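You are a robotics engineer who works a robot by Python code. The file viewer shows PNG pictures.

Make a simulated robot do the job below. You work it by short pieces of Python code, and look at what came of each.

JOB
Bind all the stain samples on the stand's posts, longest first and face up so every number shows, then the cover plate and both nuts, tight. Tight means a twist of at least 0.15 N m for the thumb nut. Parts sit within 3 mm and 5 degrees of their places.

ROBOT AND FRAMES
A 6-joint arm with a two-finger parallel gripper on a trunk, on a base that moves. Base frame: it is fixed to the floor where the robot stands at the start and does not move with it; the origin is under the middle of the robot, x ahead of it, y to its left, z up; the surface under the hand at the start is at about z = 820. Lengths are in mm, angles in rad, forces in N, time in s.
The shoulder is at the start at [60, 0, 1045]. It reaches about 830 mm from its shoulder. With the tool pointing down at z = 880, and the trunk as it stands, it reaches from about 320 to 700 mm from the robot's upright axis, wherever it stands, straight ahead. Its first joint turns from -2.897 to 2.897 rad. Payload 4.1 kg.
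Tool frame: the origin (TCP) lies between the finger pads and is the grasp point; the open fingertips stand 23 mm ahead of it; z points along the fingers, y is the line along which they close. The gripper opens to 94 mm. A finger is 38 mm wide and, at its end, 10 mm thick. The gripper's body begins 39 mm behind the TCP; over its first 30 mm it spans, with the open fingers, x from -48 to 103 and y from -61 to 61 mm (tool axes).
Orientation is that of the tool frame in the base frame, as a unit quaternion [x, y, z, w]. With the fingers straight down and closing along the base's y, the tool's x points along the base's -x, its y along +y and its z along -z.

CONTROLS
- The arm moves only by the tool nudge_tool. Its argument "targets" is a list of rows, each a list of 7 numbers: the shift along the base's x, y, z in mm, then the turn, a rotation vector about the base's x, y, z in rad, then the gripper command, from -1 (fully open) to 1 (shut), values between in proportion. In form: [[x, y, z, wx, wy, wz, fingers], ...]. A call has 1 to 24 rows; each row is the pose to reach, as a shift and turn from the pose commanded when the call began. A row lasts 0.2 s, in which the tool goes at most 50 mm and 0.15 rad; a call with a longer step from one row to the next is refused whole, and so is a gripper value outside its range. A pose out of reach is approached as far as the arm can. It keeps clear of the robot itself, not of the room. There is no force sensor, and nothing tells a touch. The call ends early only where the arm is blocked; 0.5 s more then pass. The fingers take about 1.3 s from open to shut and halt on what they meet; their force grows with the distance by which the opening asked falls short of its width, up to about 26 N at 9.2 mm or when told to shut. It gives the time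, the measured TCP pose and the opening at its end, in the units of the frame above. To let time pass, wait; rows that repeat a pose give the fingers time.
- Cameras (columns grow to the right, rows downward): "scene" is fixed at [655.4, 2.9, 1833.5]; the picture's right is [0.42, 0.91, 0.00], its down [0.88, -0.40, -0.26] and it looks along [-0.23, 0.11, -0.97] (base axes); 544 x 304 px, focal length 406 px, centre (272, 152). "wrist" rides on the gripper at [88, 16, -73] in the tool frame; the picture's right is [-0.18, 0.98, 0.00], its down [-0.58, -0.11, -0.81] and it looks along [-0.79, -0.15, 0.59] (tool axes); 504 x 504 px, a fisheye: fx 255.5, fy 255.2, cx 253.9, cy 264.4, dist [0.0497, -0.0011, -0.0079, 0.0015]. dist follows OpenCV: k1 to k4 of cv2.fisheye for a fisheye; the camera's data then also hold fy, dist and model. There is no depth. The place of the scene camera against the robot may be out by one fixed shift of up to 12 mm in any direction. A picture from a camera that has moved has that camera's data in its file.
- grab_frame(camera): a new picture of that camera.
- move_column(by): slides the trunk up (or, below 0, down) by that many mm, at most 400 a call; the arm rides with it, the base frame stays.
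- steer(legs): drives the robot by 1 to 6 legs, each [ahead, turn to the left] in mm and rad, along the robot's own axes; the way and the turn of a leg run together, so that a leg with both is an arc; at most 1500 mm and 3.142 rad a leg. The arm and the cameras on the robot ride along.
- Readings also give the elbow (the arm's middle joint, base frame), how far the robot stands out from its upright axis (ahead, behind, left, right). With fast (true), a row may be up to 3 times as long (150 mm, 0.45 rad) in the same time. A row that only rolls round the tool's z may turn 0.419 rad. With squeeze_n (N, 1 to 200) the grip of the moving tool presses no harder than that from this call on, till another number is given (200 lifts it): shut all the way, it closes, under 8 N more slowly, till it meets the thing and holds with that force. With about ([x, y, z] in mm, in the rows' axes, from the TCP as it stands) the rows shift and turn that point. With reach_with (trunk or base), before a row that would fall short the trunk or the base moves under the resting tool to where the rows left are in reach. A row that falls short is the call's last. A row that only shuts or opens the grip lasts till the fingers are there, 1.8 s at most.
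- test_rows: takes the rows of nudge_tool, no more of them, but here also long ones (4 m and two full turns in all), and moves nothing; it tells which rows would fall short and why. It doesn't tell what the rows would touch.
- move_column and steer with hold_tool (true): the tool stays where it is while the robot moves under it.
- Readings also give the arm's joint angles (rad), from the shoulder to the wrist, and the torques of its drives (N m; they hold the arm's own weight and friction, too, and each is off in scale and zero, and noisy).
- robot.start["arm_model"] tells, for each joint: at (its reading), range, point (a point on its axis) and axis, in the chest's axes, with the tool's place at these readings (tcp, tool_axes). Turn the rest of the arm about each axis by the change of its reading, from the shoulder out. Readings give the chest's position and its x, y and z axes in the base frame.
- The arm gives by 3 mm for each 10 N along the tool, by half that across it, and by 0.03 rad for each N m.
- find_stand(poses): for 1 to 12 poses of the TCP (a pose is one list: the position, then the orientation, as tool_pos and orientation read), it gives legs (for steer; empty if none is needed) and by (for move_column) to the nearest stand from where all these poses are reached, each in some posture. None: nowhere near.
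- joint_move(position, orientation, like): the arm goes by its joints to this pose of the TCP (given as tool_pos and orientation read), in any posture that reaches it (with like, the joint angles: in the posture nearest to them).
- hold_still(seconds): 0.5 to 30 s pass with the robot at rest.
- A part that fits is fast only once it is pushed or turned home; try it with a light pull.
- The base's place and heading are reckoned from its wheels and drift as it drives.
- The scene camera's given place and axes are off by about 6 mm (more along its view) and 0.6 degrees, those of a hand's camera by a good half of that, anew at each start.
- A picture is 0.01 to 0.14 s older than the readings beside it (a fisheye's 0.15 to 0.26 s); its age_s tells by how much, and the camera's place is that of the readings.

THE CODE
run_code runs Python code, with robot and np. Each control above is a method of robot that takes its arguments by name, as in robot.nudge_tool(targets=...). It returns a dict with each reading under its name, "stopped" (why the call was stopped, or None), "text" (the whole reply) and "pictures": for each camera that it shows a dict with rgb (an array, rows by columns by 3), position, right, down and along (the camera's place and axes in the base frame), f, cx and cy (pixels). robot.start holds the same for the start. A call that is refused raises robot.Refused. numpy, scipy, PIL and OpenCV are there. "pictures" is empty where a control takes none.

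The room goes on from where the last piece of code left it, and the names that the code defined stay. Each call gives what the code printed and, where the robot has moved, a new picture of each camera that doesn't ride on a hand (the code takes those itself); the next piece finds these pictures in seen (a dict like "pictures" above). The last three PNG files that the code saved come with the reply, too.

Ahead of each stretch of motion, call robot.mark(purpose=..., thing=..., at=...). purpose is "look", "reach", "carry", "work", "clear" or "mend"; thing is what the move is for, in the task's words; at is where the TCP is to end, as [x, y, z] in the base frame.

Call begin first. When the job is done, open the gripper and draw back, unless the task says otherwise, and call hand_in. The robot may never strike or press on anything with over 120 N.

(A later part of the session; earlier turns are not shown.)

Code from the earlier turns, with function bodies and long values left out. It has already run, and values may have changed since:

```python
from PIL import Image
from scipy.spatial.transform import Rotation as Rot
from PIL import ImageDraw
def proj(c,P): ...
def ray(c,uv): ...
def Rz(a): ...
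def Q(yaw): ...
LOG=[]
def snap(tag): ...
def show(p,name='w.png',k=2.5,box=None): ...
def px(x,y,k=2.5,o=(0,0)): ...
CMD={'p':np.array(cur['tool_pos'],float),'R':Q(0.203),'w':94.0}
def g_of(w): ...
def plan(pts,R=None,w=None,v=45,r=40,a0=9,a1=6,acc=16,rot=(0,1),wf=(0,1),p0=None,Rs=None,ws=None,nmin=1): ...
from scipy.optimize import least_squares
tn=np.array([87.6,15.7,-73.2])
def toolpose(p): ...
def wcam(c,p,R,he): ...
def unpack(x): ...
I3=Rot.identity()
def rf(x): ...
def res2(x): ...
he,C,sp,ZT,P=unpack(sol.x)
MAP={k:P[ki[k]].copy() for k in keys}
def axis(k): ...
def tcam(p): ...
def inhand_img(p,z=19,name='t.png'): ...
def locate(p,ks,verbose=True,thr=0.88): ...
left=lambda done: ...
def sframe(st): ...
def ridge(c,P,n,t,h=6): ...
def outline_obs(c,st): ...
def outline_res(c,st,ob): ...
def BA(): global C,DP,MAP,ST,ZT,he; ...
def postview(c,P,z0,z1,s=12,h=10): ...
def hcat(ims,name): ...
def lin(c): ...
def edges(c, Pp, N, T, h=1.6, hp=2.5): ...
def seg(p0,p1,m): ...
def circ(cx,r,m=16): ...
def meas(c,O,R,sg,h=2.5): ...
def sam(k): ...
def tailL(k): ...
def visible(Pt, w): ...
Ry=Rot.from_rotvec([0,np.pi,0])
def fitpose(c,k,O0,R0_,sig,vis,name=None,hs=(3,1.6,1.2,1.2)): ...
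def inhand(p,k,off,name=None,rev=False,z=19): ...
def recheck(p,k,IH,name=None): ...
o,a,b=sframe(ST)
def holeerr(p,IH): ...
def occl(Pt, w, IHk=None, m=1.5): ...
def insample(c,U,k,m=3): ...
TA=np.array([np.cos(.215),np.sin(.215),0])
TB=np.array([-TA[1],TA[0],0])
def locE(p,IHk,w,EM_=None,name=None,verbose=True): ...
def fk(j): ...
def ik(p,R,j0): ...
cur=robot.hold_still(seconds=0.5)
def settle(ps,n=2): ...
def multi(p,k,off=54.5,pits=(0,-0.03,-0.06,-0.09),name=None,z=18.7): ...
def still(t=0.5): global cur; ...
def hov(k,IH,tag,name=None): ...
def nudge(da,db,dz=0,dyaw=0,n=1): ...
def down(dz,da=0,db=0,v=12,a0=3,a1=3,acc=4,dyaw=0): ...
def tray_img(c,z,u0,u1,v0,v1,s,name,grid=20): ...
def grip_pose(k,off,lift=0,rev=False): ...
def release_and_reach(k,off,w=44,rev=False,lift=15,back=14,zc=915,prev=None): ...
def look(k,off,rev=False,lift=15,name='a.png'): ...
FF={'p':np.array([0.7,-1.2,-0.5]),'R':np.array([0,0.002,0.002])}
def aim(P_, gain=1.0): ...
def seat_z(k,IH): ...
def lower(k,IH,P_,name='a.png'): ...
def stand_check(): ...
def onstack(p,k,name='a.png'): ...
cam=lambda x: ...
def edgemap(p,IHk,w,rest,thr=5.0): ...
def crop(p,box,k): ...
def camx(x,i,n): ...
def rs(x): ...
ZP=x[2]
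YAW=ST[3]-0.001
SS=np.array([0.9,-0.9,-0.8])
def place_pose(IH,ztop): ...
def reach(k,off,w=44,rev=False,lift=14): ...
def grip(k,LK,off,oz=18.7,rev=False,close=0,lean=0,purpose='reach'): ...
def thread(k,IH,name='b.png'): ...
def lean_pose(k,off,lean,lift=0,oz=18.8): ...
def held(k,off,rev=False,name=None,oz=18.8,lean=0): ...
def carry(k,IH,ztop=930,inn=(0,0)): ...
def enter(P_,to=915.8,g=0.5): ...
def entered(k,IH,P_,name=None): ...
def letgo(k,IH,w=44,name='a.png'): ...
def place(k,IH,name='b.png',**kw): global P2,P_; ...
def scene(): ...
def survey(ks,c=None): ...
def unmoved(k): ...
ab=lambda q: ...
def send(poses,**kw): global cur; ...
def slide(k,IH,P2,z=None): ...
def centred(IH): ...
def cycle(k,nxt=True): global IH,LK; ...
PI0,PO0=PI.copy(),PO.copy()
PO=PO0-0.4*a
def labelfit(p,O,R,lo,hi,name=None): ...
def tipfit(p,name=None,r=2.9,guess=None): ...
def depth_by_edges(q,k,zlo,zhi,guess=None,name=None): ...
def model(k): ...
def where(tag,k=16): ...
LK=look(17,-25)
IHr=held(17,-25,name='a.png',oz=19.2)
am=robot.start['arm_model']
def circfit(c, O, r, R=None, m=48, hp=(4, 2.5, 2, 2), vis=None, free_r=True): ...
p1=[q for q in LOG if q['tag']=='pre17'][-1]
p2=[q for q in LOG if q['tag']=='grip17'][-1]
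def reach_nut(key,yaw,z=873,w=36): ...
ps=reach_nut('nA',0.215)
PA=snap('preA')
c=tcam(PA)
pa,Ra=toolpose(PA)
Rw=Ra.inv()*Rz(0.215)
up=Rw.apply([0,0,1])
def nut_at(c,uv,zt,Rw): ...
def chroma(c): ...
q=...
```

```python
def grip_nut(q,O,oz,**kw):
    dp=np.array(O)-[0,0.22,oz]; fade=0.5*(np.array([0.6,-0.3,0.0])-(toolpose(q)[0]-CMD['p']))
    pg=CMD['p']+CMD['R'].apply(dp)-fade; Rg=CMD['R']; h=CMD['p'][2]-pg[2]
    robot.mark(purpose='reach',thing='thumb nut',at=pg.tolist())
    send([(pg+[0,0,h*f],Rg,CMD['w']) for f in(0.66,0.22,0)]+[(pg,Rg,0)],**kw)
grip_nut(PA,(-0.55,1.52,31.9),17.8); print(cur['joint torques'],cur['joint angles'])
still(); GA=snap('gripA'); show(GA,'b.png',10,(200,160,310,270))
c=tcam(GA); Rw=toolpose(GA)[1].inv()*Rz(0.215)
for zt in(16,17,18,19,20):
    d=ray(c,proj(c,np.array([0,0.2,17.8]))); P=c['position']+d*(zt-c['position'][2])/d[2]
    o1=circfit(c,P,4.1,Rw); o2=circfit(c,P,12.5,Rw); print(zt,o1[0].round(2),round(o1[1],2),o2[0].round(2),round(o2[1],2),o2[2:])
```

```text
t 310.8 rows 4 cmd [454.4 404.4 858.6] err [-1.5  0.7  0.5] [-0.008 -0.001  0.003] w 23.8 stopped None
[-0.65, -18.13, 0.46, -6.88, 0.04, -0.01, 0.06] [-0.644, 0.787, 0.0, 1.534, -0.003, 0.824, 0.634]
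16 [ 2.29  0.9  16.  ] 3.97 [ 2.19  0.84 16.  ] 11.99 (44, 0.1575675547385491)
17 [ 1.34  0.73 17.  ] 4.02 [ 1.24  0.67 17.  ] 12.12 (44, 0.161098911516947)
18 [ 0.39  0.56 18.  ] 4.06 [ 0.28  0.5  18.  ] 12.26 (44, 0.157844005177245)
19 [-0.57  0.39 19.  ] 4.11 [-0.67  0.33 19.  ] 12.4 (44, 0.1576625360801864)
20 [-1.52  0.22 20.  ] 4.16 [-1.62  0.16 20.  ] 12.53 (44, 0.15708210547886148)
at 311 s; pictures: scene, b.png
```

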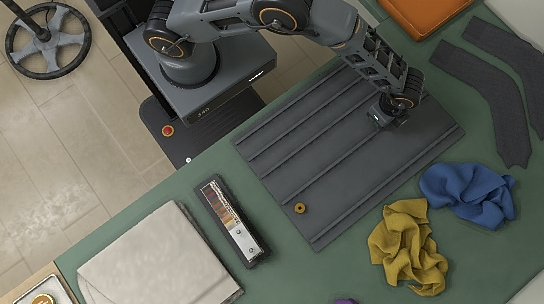

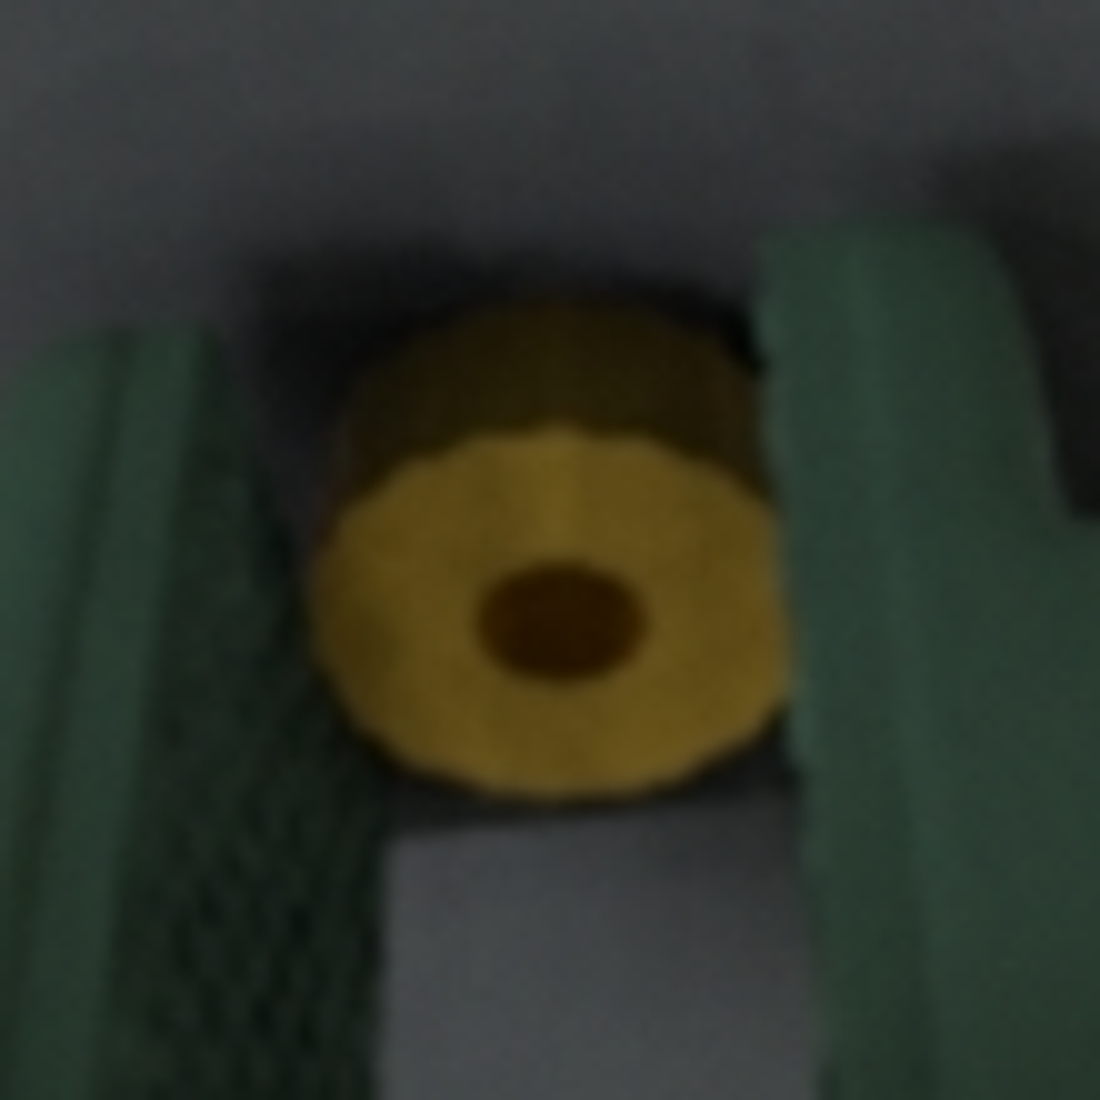

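```python
pa,Ra=toolpose(GA)
for q in(PA,GA):
    c=tcam(q); pa,Ra=toolpose(q); Rw=Ra.inv()*Rz(0.215); r=[]
    for u in(458.9,466.5,544.1,551.7):
        r.append(np.mean([np.median(meas(c,Ra.inv().apply(np.array([0,0,834.])-pa),Rw,s_,2.5)[:,0]) for s_ in(seg((u,230),(u,262),12),seg((u,335),(u,375),12))]))
    r=np.array(r); camw=pa+Ra.apply(c['position']); sc=(r[2:].mean()-r[:2].mean())/85.0
    print(r.round(2),'scale',sc,'cam u,z',camw@TA,camw[2],'rail depth in tool',(camw[2]-834)/sc+c['position'][2],'nut x',c['position'][0]-((r[2:].mean()-camw@TA)/sc-16.77),(Rw*Ry.inv()).as_rotvec())
print(tn+he[:3])
```

```text
[458.91 466.52 544.15 551.76] scale 1.0027949651223982 cam u,z 444.15808167289 943.9333406639385 rail depth in tool 37.93564734294287 nut x -0.9338653610066245 [-0.00499101  0.00040102  0.00219283]
[458.49 466.05 543.73 551.35] scale 1.0031570896816353 cam u,z 443.71956333030107 930.913182965796 rail depth in tool 24.91689241533672 nut x -0.9239985806528068 [-0.00645197 -0.00079663  0.0024499 ]
[ 85.80077381  15.90238347 -71.69128986]
at 311 s; pictures: none, as the robot has not moved
```

```python
NH=np.array([-0.95,0.25,19.3]); HN=14.0
print(FF,SS)
def carry_nut(Ppost,yaw,gap=5):
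    Rt=Q(yaw); pt=np.r_[Ppost[:2],ZP+gap+HN]-Rt.apply(NH)-SS; Rt=Rot.from_rotvec(-FF['R'])*Rt; p=CMD['p'].copy()
    robot.mark(purpose='carry',thing='thumb nut',at=pt.tolist())
    ps=plan([(p[0],p[1],pt[2]+18),pt+[0,0,24],pt+[0,0,9]],Rt,r=[75,14],a0=8,a1=7,acc=13,v=48,rot=(.15,.85))
    ps+=[(pt+[0,0,z],Rt,0) for z in(5.5,3,1.2,0)]
    send(ps)
carry_nut(PO,YAW); still(); HA=snap('hA'); print(cur['joint angles'],cur['joint torques'])
locE(HA,None,25,name='a.png'); show(HA,'b.png',7,(180,100,320,280))
print('nut axis - post',((HA['pa']+HA['Ra'].apply(NH)-PO0)@np.array([a,b]).T).round(2),(HA['pa']+HA['Ra'].apply(NH))[2]-HN-ZP,(HA['Ra']*Q(YAW).inv()).as_rotvec().round(4))
```

```text
{'p': array([ 0.7, -1.2, -0.5]), 'R': array([0.001, 0.001, 0.001])} [ 0.9 -0.9 -0.8]
t 315.7 rows 20 cmd [614.2 -34.3 960.8] err [-0.3 -2.2 -0.7] [0.001 0.001 0.   ] w 23.8 stopped None
[0.309, 0.578, 0.0, 1.552, 0.0, 1.011, -0.288] [-0.48, -16.44, 0.43, -7.83, 0.05, 0.04, 0.06]
locE 3022 med 0.33 px d [ 0.863  -0.3767 -1.0508  0.0021 -0.0034 -0.0013] act-cmd [ 0.39 -2.06 -0.97] [ 0.0033 -0.0031 -0.0011]
nut axis - post [-1.03 -1.02] 4.833759999697918 [ 0.0023 -0.0041 -0.0022]
at 316 s; pictures: scene, a.png, b.png
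```

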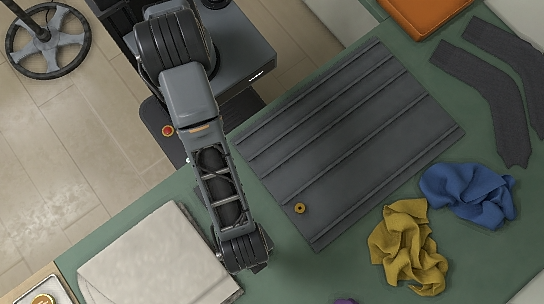

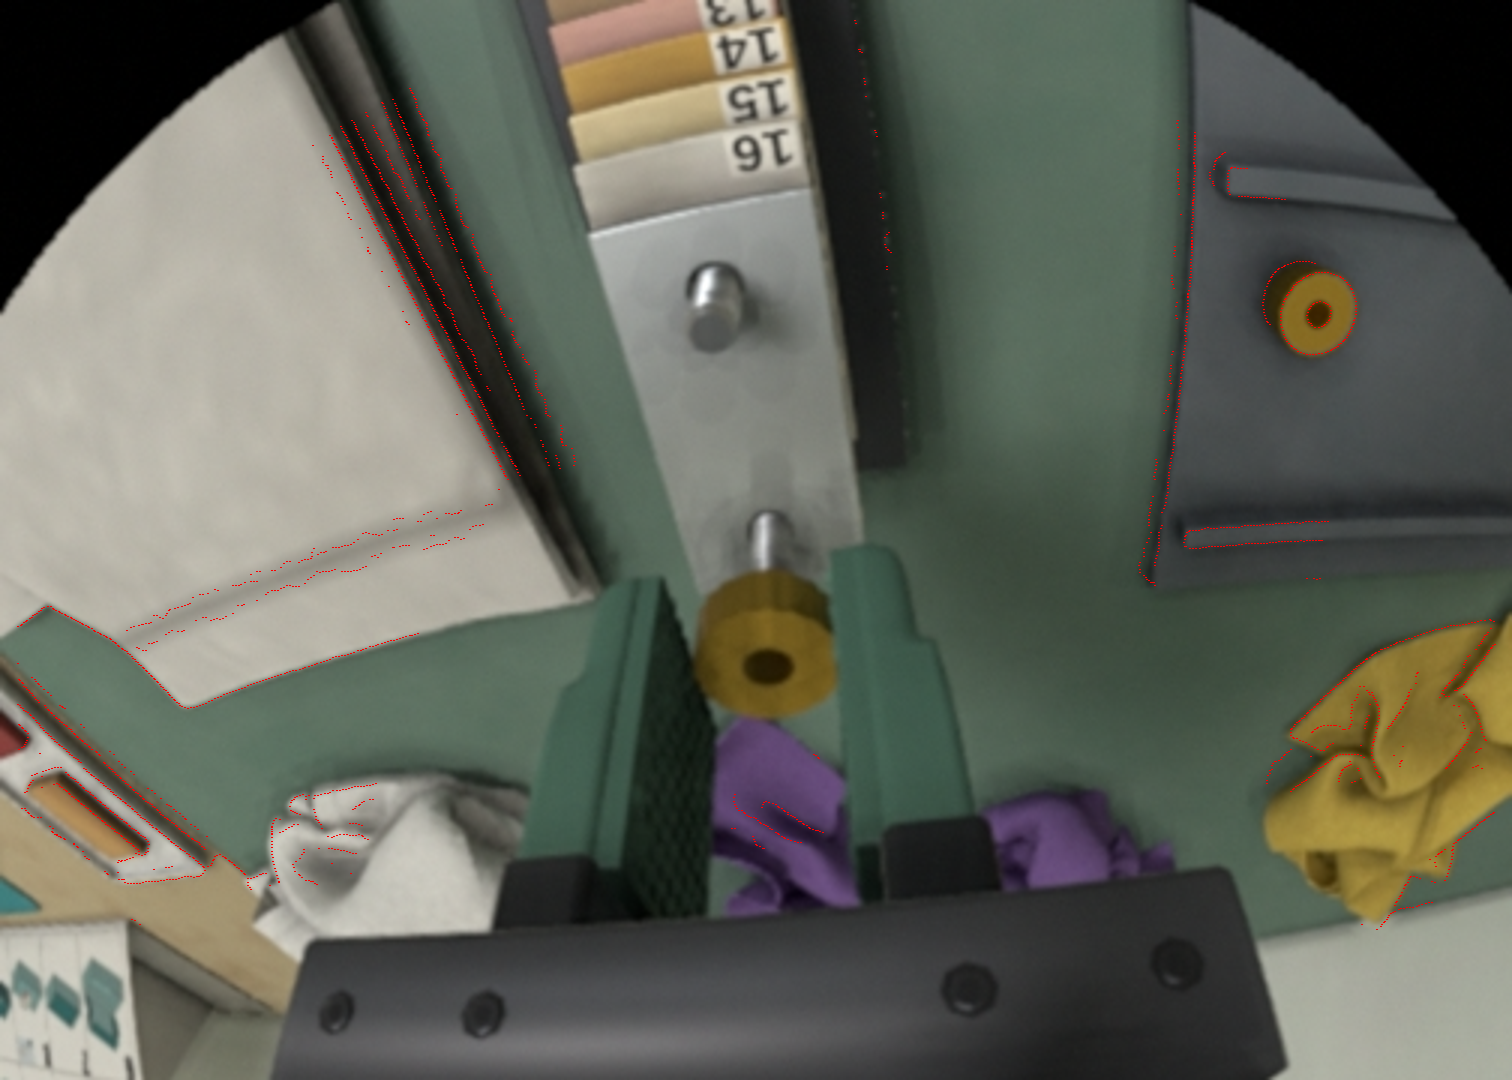

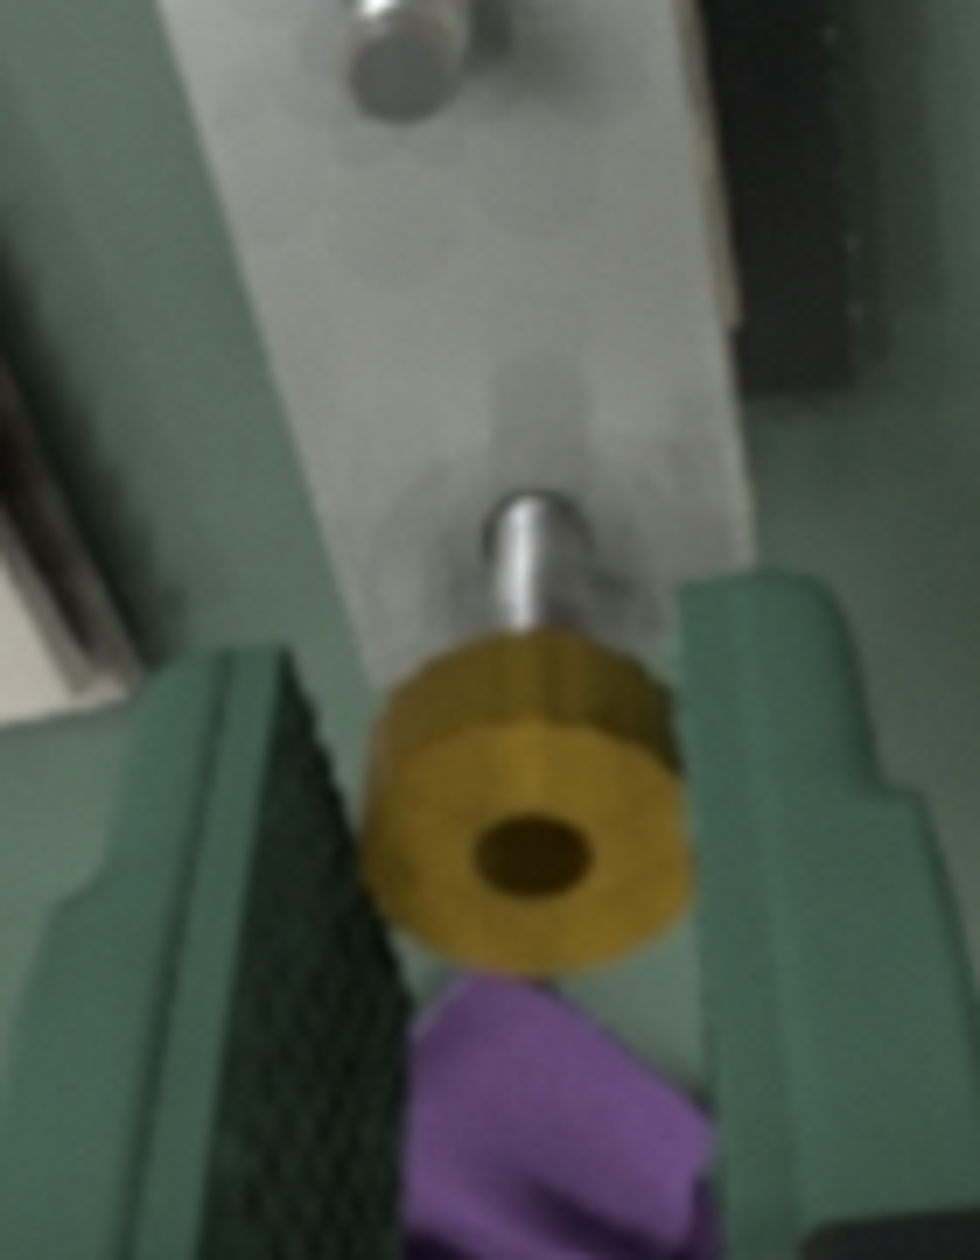

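```python
def nutcheck(q,Ptarget,Pref,w=25,NH_=None,name=None,loc=True):
    NH_=NH if NH_ is None else NH_
    if loc: locE(q,None,w,verbose=False)
    c=tcam(q); Rw=q['Ra'].inv()*Rz(YAW); T0=q['Ra'].inv().apply(np.r_[Pref[:2],ZP]-q['pa'])
    tp=circfit(c,T0,2.95,Rw,m=24,hp=(3,2.2,1.8,1.6),free_r=False)
    h=circfit(c,NH_,4.1,I3,m=24,hp=(3,2.2,1.8),free_r=False)
    tgt=tp[0]+q['Ra'].inv().apply(np.r_[(Ptarget-Pref)[:2],0]); dn=Rw.apply([0,0,-1])
    nb=h[0]+[0,0,HN]; e=Rw.inv().apply(nb-tgt)
    e2=q['pa']+q['Ra'].apply(nb)-np.r_[Ptarget[:2],ZP]
    print(q['tag'],'nut in hand',h[0].round(2),'ref tip',tp[0].round(2),T0.round(2),'nut bottom - tip: by ref',e.round(2),'by map',np.round([e2@a,e2@b,e2[2]],2),'act-cmd',(q['pa']-CMD['p']).round(2),'tilt',(q['Ra']*Q(YAW).inv()).as_rotvec().round(4))
    if name:
        I=Image.fromarray(q['rgb']).crop((200,70,310,280)).resize((660,1260),Image.BICUBIC); d=ImageDraw.Draw(I); Pp,N,T=circ(0,1,24)
        for u in (proj(c,np.r_[tp[0]+2.95*Rw.apply(N),h[0]+4.1*N,h[0]+12.45*N,nb+12.45*N[N[:,0]>0]])+.5-(200,70))*6: d.ellipse([u[0]-1.5,u[1]-1.5,u[0]+1.5,u[1]+1.5],fill='cyan')
        I.save(name)
    return e,np.array([e2@a,e2@b,e2[2]])
e,e2=nutcheck(HA,PO0,PI0,name='b.png')
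```

```text
hA nut in hand [-0.91  0.34 19.3 ] ref tip [48.74  1.02 37.92] [48.11  1.14 37.92] nut bottom - tip: by ref [-0.37 -0.8   4.83] by map [-1.   -0.92  4.83] act-cmd [ 0.39 -2.06 -0.97] tilt [ 0.0023 -0.0041 -0.0022]
at 316 s; pictures: b.png
```

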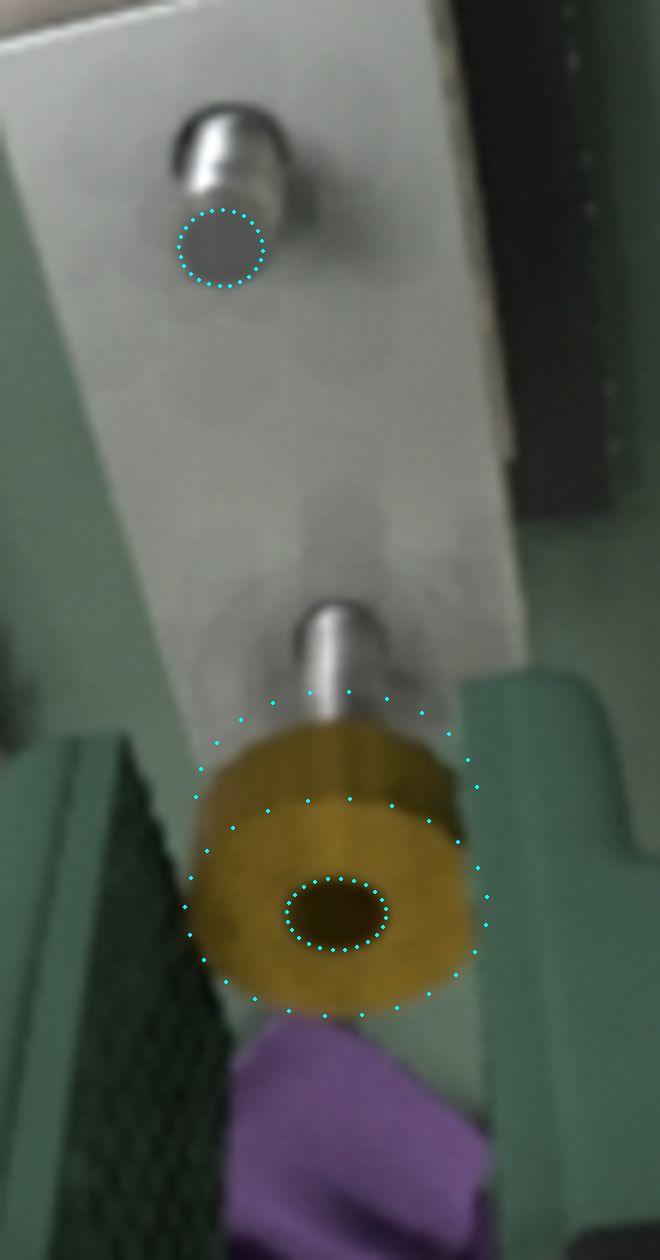

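```python
tq0=np.array(cur['joint torques']); p0=CMD['p'].copy(); d=0.25*a+0.35*b
robot.mark(purpose='carry',thing='thumb nut',at=(p0+d-[0,0,8.5]).tolist())
send([(p0+d-[0,0,8.5*f],CMD['R'],0) for f in(.1,.28,.46,.64,.82,1)])
still(); q=snap('inA'); print(np.array(cur['joint torques'])-tq0); e,e2=nutcheck(q,PO0,PI0,name='b.png')
```

```text
t 317.8 rows 6 cmd [614.4 -33.9 952.3] err [-0.9 -1.1  0.5] [0.001 0.001 0.002] w 23.8 stopped None
[ 0.15 -0.16 -0.1   0.05  0.03  0.01 -0.01]
inA nut in hand [-1.07  0.32 19.3 ] ref tip [48.88 -0.35 29.08] [48.53 -0.12 29.09] nut bottom - tip: by ref [-0.05  0.57 -4.13] by map [-0.4   0.35 -4.13] act-cmd [ 0.5  -1.07 -1.43] tilt [ 0.0011 -0.0016 -0.002 ]
at 318 s; pictures: scene, b.png
```

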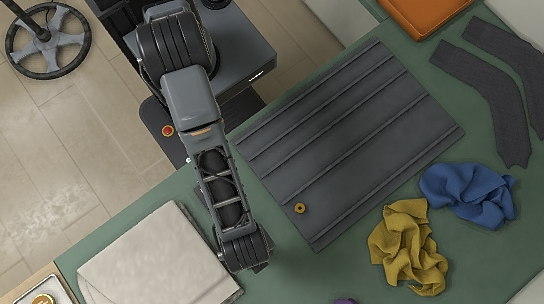

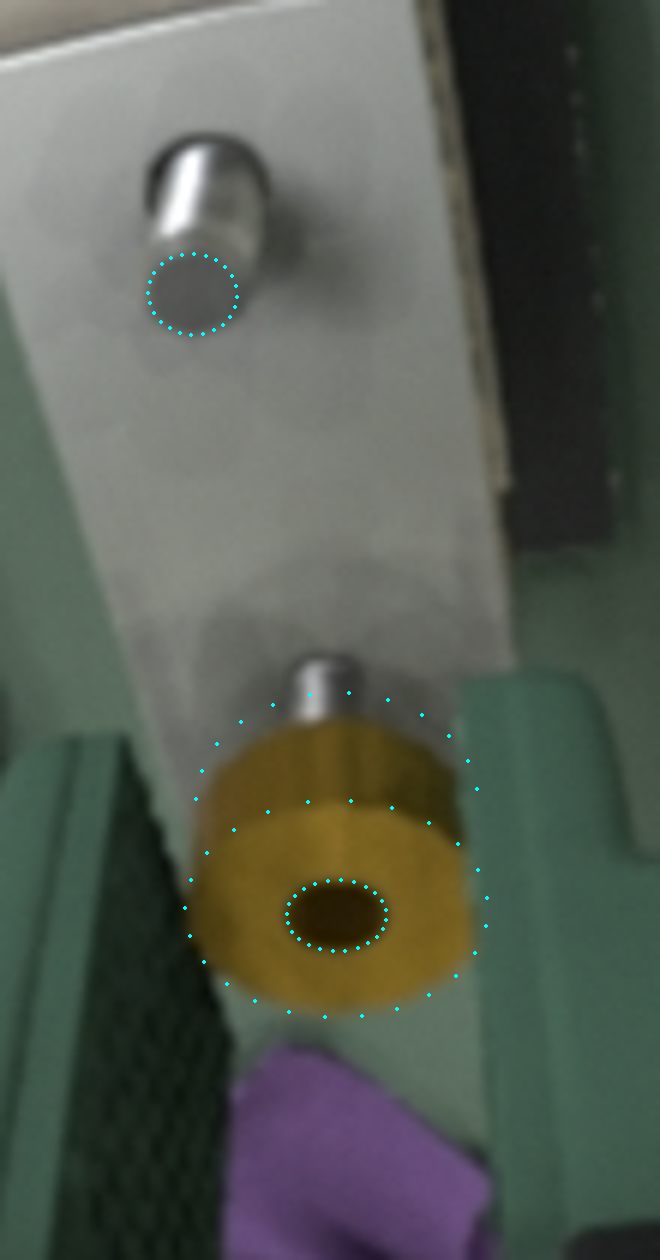

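```python
def feel_down(step=4.0,n=4,lat=np.zeros(3),thr=1.0):
    for i in range(n):
        p0=CMD['p'].copy(); d=(lat if i==0 else 0)+np.array([0,0,-step])
        send([(p0+d*f,CMD['R'],0) for f in(.55,1)])
        dq=np.array(cur['joint torques'])-tq0; print(dq.round(2))
        if dq[1]>thr: return True
    return False
robot.mark(purpose='carry',thing='thumb nut',at=(CMD['p']-[0,0,8]).tolist())
hit=feel_down(4,3,-0.35*b+0.1*a)
still(); q=snap('inA2'); print(hit,np.array(cur['joint torques'])-tq0); e,e2=nutcheck(q,PO0,PI0,name='b.png')
```

```text
t 319.0 rows 2 cmd [614.6 -34.3 948.3] err [ 1.  -0.2 -0.4] [0.001 0.001 0.   ] w 23.8 stopped None
[-0.54 -1.02 -0.07 -0.08  0.04 -0.19  0.02]
t 319.7 rows 2 cmd [614.6 -34.3 944.3] err [-0.6  0.1 -0.3] [-0.001  0.003  0.   ] w 23.8 stopped None
[-1.22 -0.41  0.05 -1.1   0.32 -0.52  0.04]
t 320.3 rows 2 cmd [614.6 -34.3 940.3] err [-0.6  0.1  3.7] [ 0.001 -0.001  0.   ] w 23.8 stopped None
[-0.34  3.23 -0.13  1.63  0.12 -0.43 -0.04]
True [-0.46  2.41 -0.07  1.59  0.13 -0.34  0.  ]
inA2 nut in hand [-0.81  0.36 19.3 ] ref tip [48.71  0.14 21.1 ] [48.59  0.25 21.1 ] nut bottom - tip: by ref [ -0.44   0.12 -12.07] by map [ -0.56   0.01 -12.07] act-cmd [ 0.45 -1.07  2.63] tilt [-0.     -0.0028 -0.0019]
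at 321 s; pictures: scene, b.png
```

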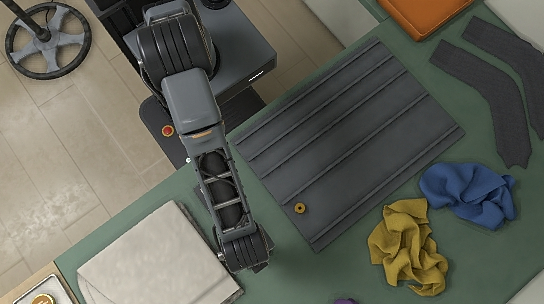

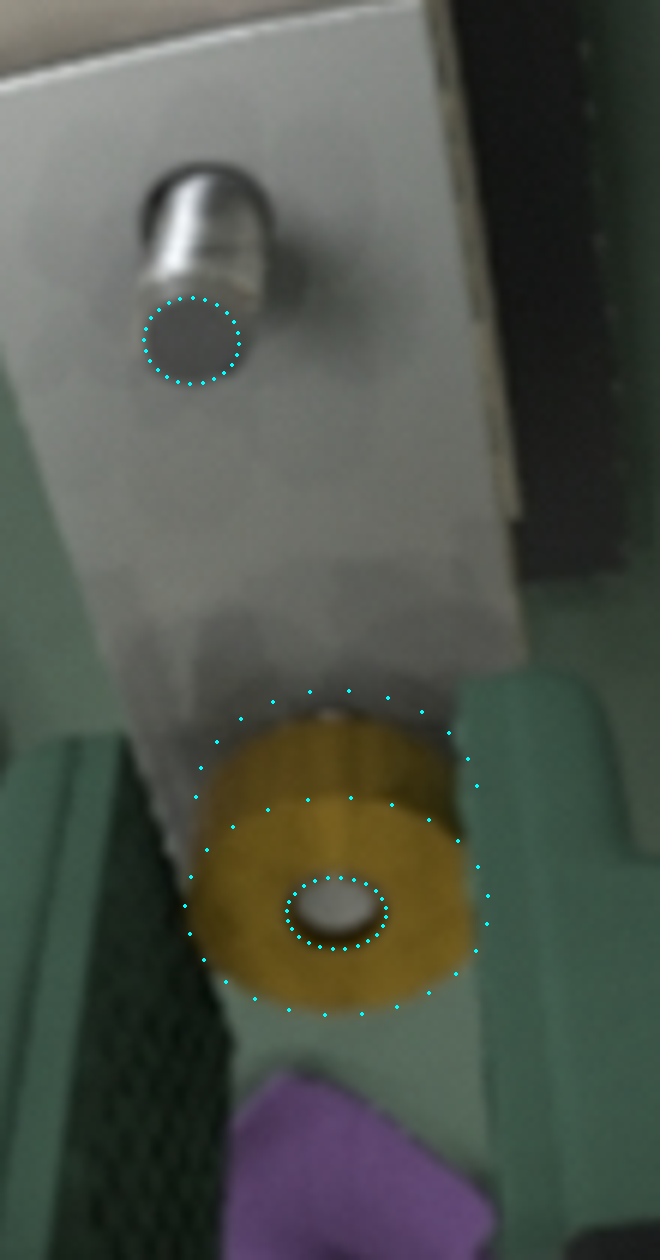

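```python
AX=dict(p=(CMD['p']+CMD['R'].apply([-0.85,0.3,0])-0.3*a)[:2], e=np.array([-0.85,0.3,0]))
def twist(ang,dz,w=None,step=0.36,ease=(0.5,0.5),**kw):
    # clockwise seen from above for ang>0, about the nut's axis
    R0,z0=CMD['R'],CMD['p'][2]; w=CMD['w'] if w is None else w
    for n in range(1,25):
        st=np.ones(n); st[0]=ease[0]; st[-1]=min(st[-1],ease[1])
        if st.sum()*step>=abs(ang): break
    f=np.cumsum(st)/st.sum(); ps=[]
    for x in f:
        R=R0*Rz(ang*x); p=np.r_[AX['p'],z0+dz*x]-R.apply(AX['e'])*[1,1,0]; ps.append((p,R,w))
    try: send(ps,**kw)
    except robot.Refused as ex:
        print('refused',ex); send(ps,fast=True,**kw)
    print('   j7',cur['joint angles'][6],'tq',cur['joint torques'],'z',cur['tool_pos'][2])
robot.mark(purpose='work',thing='thumb nut',at=np.r_[AX['p'],CMD['p'][2]-0.5].tolist())
twist(1.55,-0.3)
still(); q=snap('tA1'); print(cur['joint torques']); show(q,'a.png',3,(0,0,504,340)); show(q,'b.png',10,(200,160,310,270))
```

```text
t 322.4 rows 6 cmd [614.6 -33.1 940. ] err [1.2 0.1 3.3] [-0.006 -0.001  0.008] w 23.8 stopped None
   j7 1.265 tq [-0.4, -12.87, 0.21, -5.65, 0.21, -0.32, 0.11] z 943.3
[-0.5, -12.82, 0.52, -5.51, 0.13, -0.28, 0.08]
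at 323 s; pictures: scene, a.png, b.png
```

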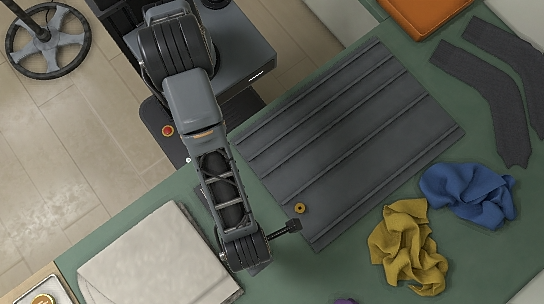

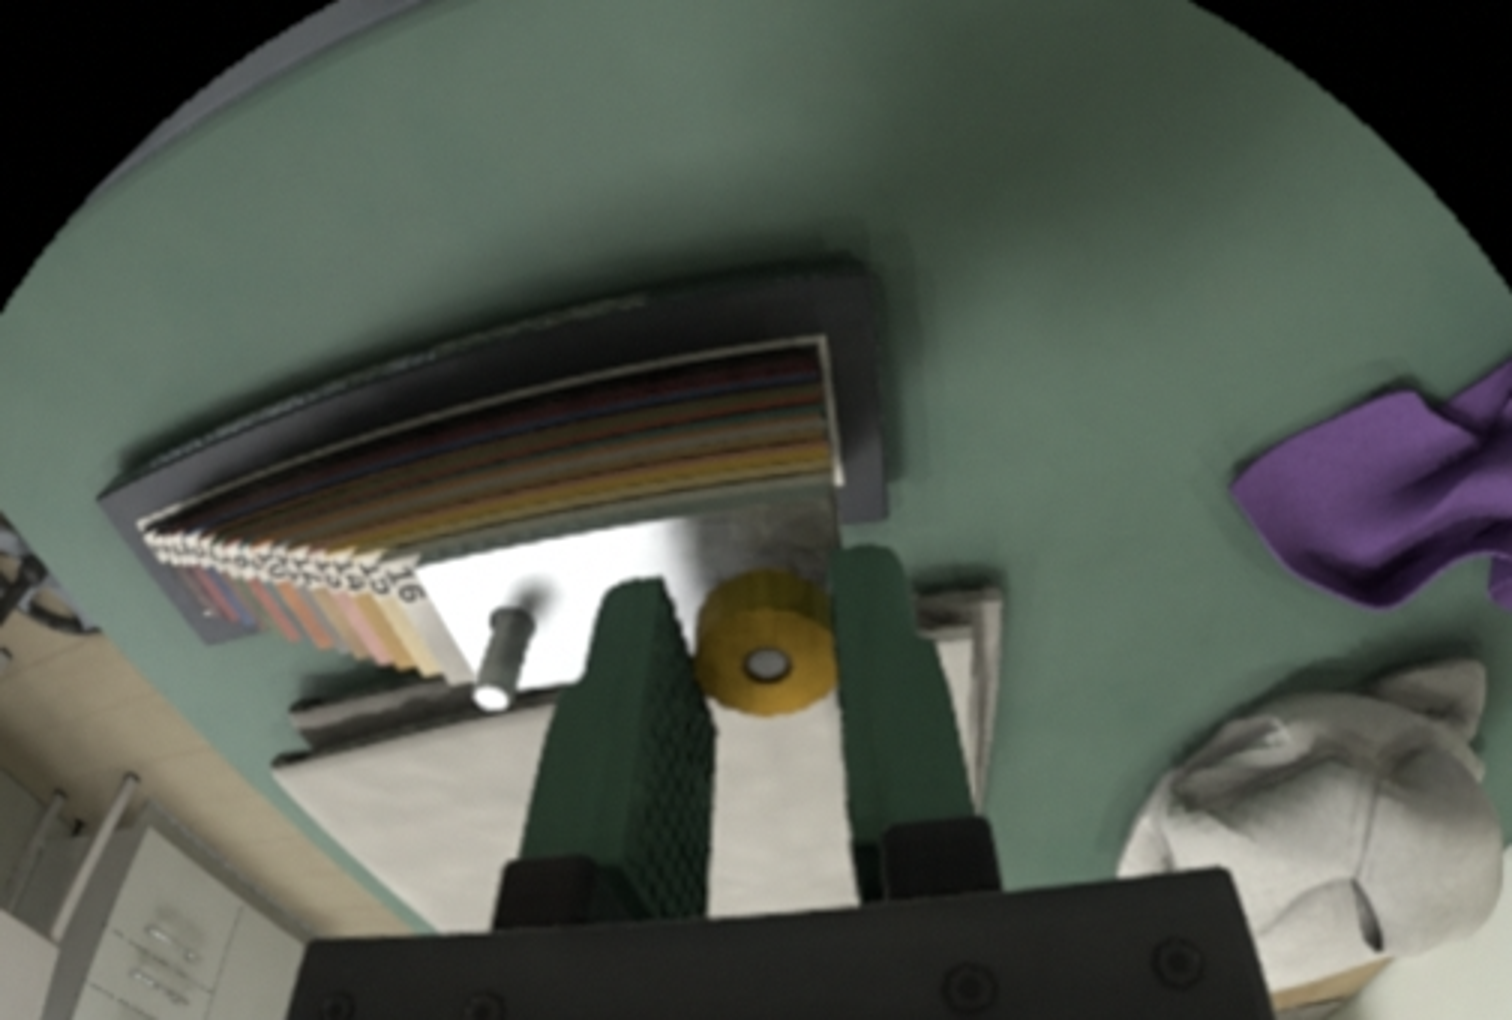

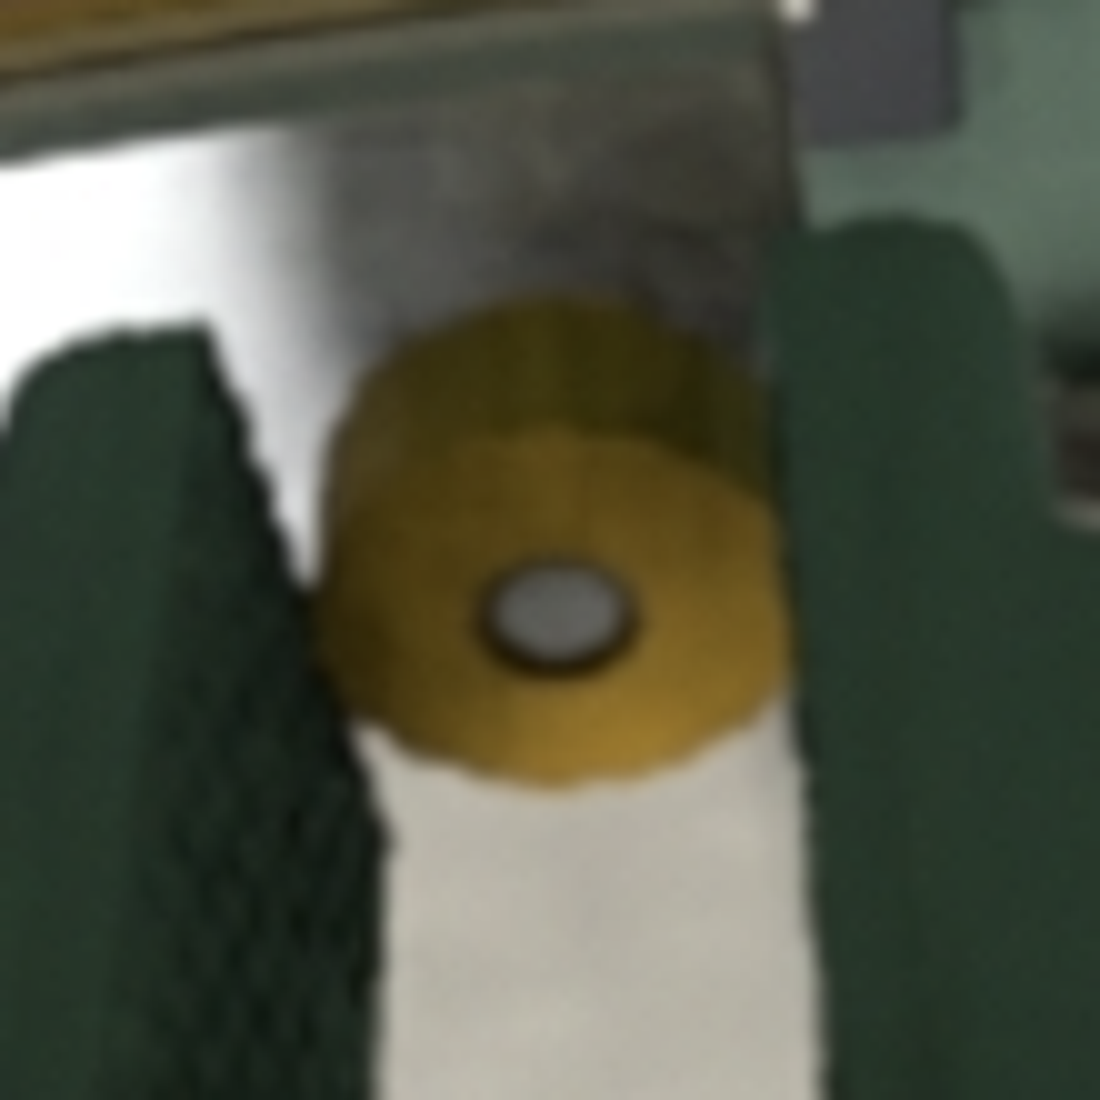

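```python
def tiprise(q,guess,O=None,name=None,w=None,r=12.45):
    # height of post tip above nut top, from the nut's rim and the tip face
    c=tcam(q); O=np.array([-0.85,0.3,19.3]) if O is None else np.array(O,float); w=q['gw']+1 if w is None else w
    vis=lambda P: visible(P,w+1.5)
    n=circfit(c,O,r,I3,m=60,hp=(3.5,2.5,2),vis=vis,free_r=False)
    best=None
    for g in np.arange(guess-2,guess+2.1,1):
        t=circfit(c,n[0]-[0,0,g],2.95,I3,m=24,hp=(2.2,1.8,1.6),free_r=False)
        Pp,N,T=circ(0,1,24); U,n_,st=edges(c,t[0]+2.95*N,N,T,0,1.6); sc=(st*np.exp(-((proj(c,t[0]+2.95*N)-U)**2).sum(1)/0.3)).sum()
        if best is None or sc>best[0]: best=(sc,t)
    t=best[1]; d=t[0]-c['position']; s=(n[0][0]-c['position'][0])/d[0]; P=c['position']+d*s
    print(q['tag'],'nut',n[0].round(2),n[2],'tip above nut top %.2f'%(n[0][2]-P[2]),'dy %.2f'%(P[1]-n[0][1]),'tcp z',q['tcp'][2],'j7',q['j'][6])
    if name:
        I=Image.fromarray(q['rgb']).crop((210,160,300,260)).resize((900,1000),Image.BICUBIC); dd=ImageDraw.Draw(I); Pp,N,T=circ(0,1,24)
        for u in (proj(c,np.r_[t[0]+2.95*N,n[0]+r*N])+.5-(210,160))*10: dd.ellipse([u[0]-2,u[1]-2,u[0]+2,u[1]+2],fill='cyan')
        I.save(name)
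    return n[0],n[0][2]-P[2]
twist(1.58,-0.2)
still(); q=snap('tA2'); print(cur['joint torques']); show(q,'a.png',3,(0,0,504,340))
for t in('inA2','tA1','tA2'): tiprise([x for x in LOG if x['tag']==t][-1],-0.5,name='b.png')
```

```text
t 324.4 rows 6 cmd [615.8 -33.4 939.8] err [ 0.7 -0.7  3.5] [-0.001  0.003  0.009] w 23.6 stopped None
   j7 2.841 tq [-1.51, -14.06, 0.32, -7.85, 0.38, -0.87, 0.07] z 943.3
[-1.79, -14.32, 0.48, -7.54, 0.35, -0.93, 0.08]
inA2 nut [-0.47  0.1  19.3 ] 40 tip above nut top -0.74 dy 0.27 tcp z 944.0 j7 -0.286
tA1 nut [-0.59  0.01 19.3 ] 42 tip above nut top -0.47 dy 0.22 tcp z 943.3 j7 1.267
tA2 nut [-0.73  0.04 19.3 ] 42 tip above nut top -0.21 dy 0.10 tcp z 943.3 j7 2.85
at 325 s; pictures: scene, a.png, b.png
```

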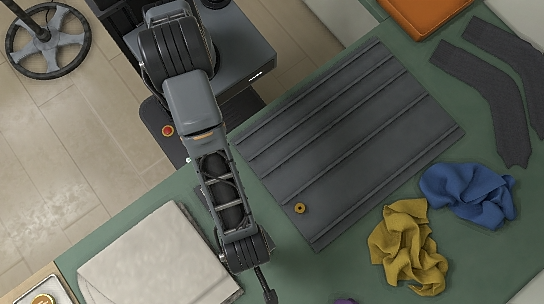

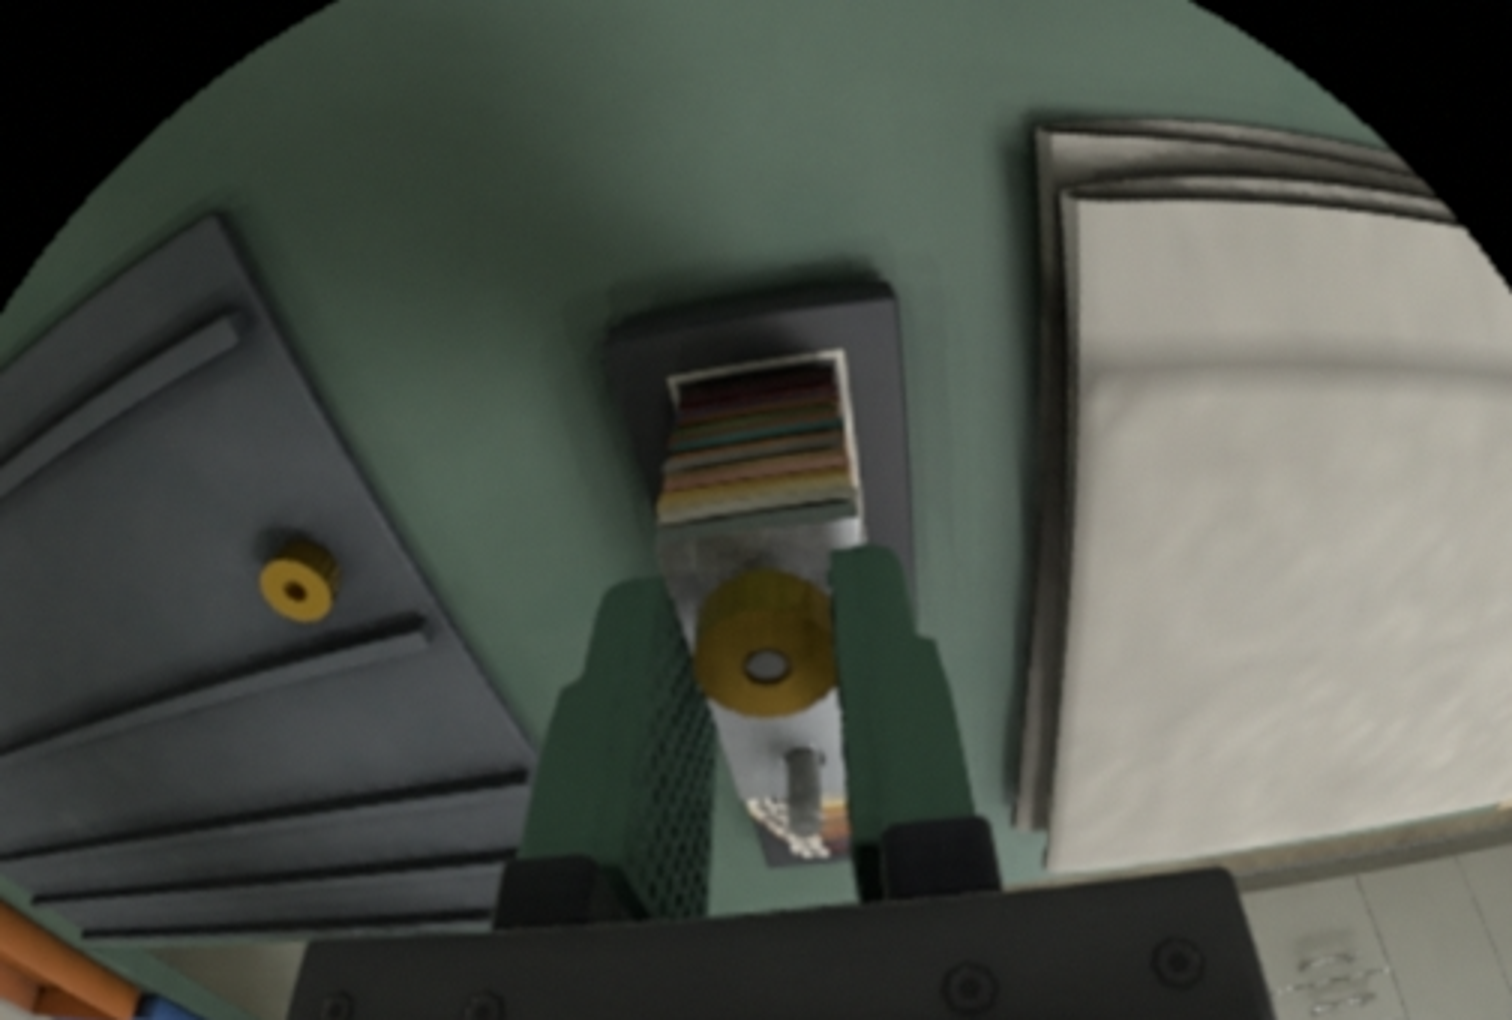

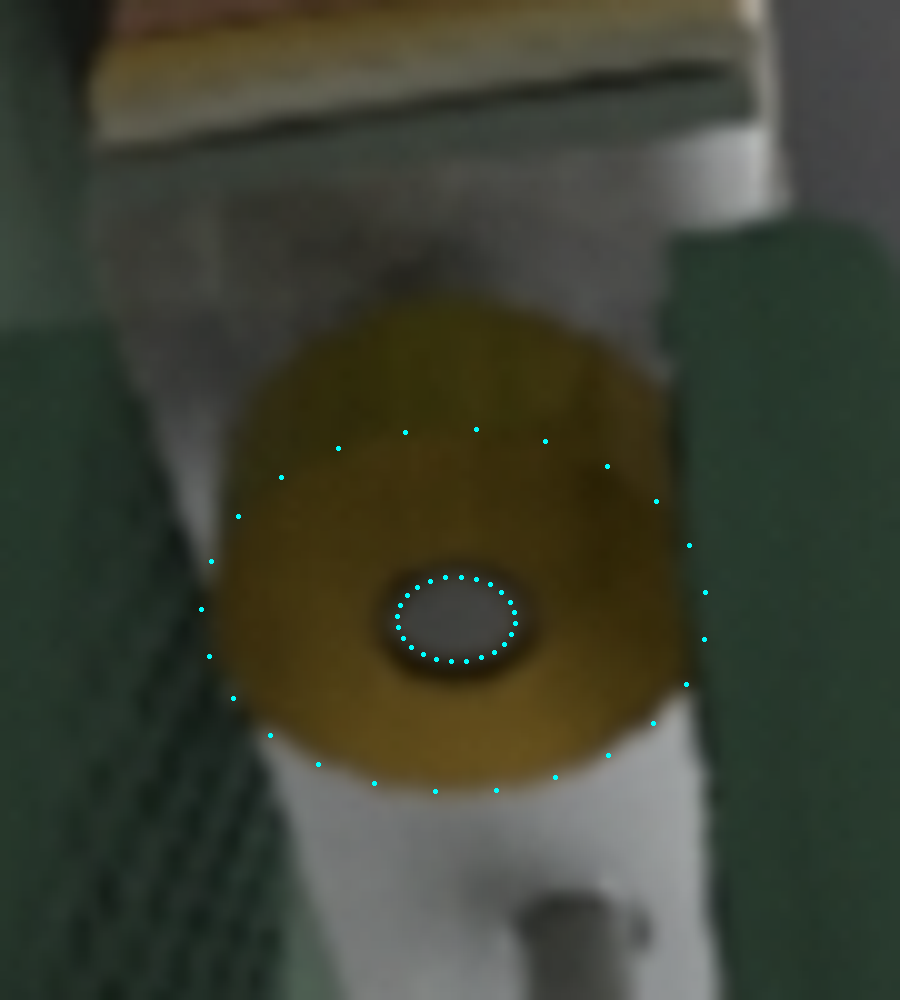

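```python
AX=dict(p=np.array([614.65,-34.2]),e=np.zeros(3))
def rolls(R0,z0,ang,dz,w,step=0.41,ease=(0.6,0.6)):
    for n in range(1,25):
        st=np.ones(n); st[0]=ease[0]; st[-1]=min(st[-1],ease[1])
        if st.sum()*step>=abs(ang): break
    f=np.cumsum(st)/st.sum()
    return [(np.r_[AX['p'],z0+dz*x],R0*Rz(ang*x),w) for x in f]
def send(poses,**kw):
    global cur
    rows=[]; prev=np.zeros(3)
    for p,R,w in poses:
        rv=(R*CMD['R'].inv()).as_rotvec(); n=np.linalg.norm(rv)
        if n>1e-6:
            alt=rv*(1-2*np.pi/n)
            if np.linalg.norm(alt-prev)<np.linalg.norm(rv-prev): rv=alt
        prev=rv; rows.append([float(v) for v in [*(np.array(p)-CMD['p']),*rv,g_of(w)]])
    if kw.pop('test',False): return robot.test_rows(targets=rows)['text']
    cur=robot.nudge_tool(targets=rows,**kw)
    CMD['p']=np.array(poses[-1][0],float);CMD['R']=poses[-1][1];CMD['w']=poses[-1][2]
    e=(Rot.from_quat(cur['orientation'])*CMD['R'].inv()).as_rotvec()
    print('t %.1f rows %d cmd %s err %s %s w %.1f stopped %s j7 %.2f tq %s'%(cur['clock'],len(rows),np.round(CMD['p'],1),np.round(np.array(cur['tool_pos'])-CMD['p'],1),np.round(e,3),cur['gripper_width'],cur['stopped'],cur['joint angles'][6],cur['joint torques']))
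    if cur['stopped']: print(cur['text'])
    return cur
def rewind(z,to=-2.85,wopen=31,wgrip=20.5,test=False):
    ang=to-cur['joint angles'][6]
    ps=[(CMD['p'].copy(),CMD['R'],wopen)]+rolls(CMD['R'],CMD['p'][2],ang,z-CMD['p'][2],wopen)
    if wgrip is not None: ps+=[(ps[-1][0],ps[-1][1],wgrip)]
    if test: return send(ps,test=True)
    robot.mark(purpose='reach',thing='thumb nut',at=ps[-1][0].tolist()); send(ps)
def stroke(ang,dz,w=None):
    ps=rolls(CMD['R'],CMD['p'][2],ang,dz,CMD['w'] if w is None else w)
    robot.mark(purpose='work',thing='thumb nut',at=ps[-1][0].tolist()); send(ps)
print(rewind(938.6,test=True))
```

```text
every row is in reach
at 325 s; pictures: scene
```

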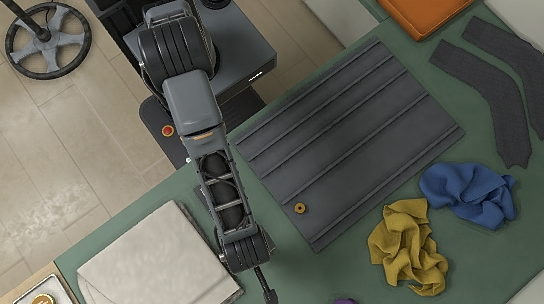

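```python
rewind(938.6)
q=snap('rA1')
stroke(5.7,-2.0)
still(); q=snap('tA3'); print(cur['joint torques']); On,rise=tiprise(q,1,O=(0,0.2,15),name='b.png')
```

```text
t 329.6 rows 17 cmd [614.6 -34.2 938.6] err [ 1.1  0.2 -0.2] [ 0.003 -0.001  0.005] w 24.5 stopped None j7 -2.86 tq [0.41, -16.6, 0.09, -7.45, -0.11, 0.1, 0.11]
t 333.6 rows 15 cmd [614.6 -34.2 936.6] err [ 1.1 -1.2  0.9] [ 0.003  0.001 -0.001] w 23.8 stopped None j7 2.84 tq [-0.98, -19.95, 0.44, -9.0, -0.02, 0.06, 0.06]
[-0.65, -19.44, 0.45, -9.35, 0.01, -0.12, 0.04]
tA3 nut [ 0.47  0.27 15.  ] 39 tip above nut top 0.62 dy -0.03 tcp z 937.5 j7 2.843
at 334 s; pictures: scene, b.png
```

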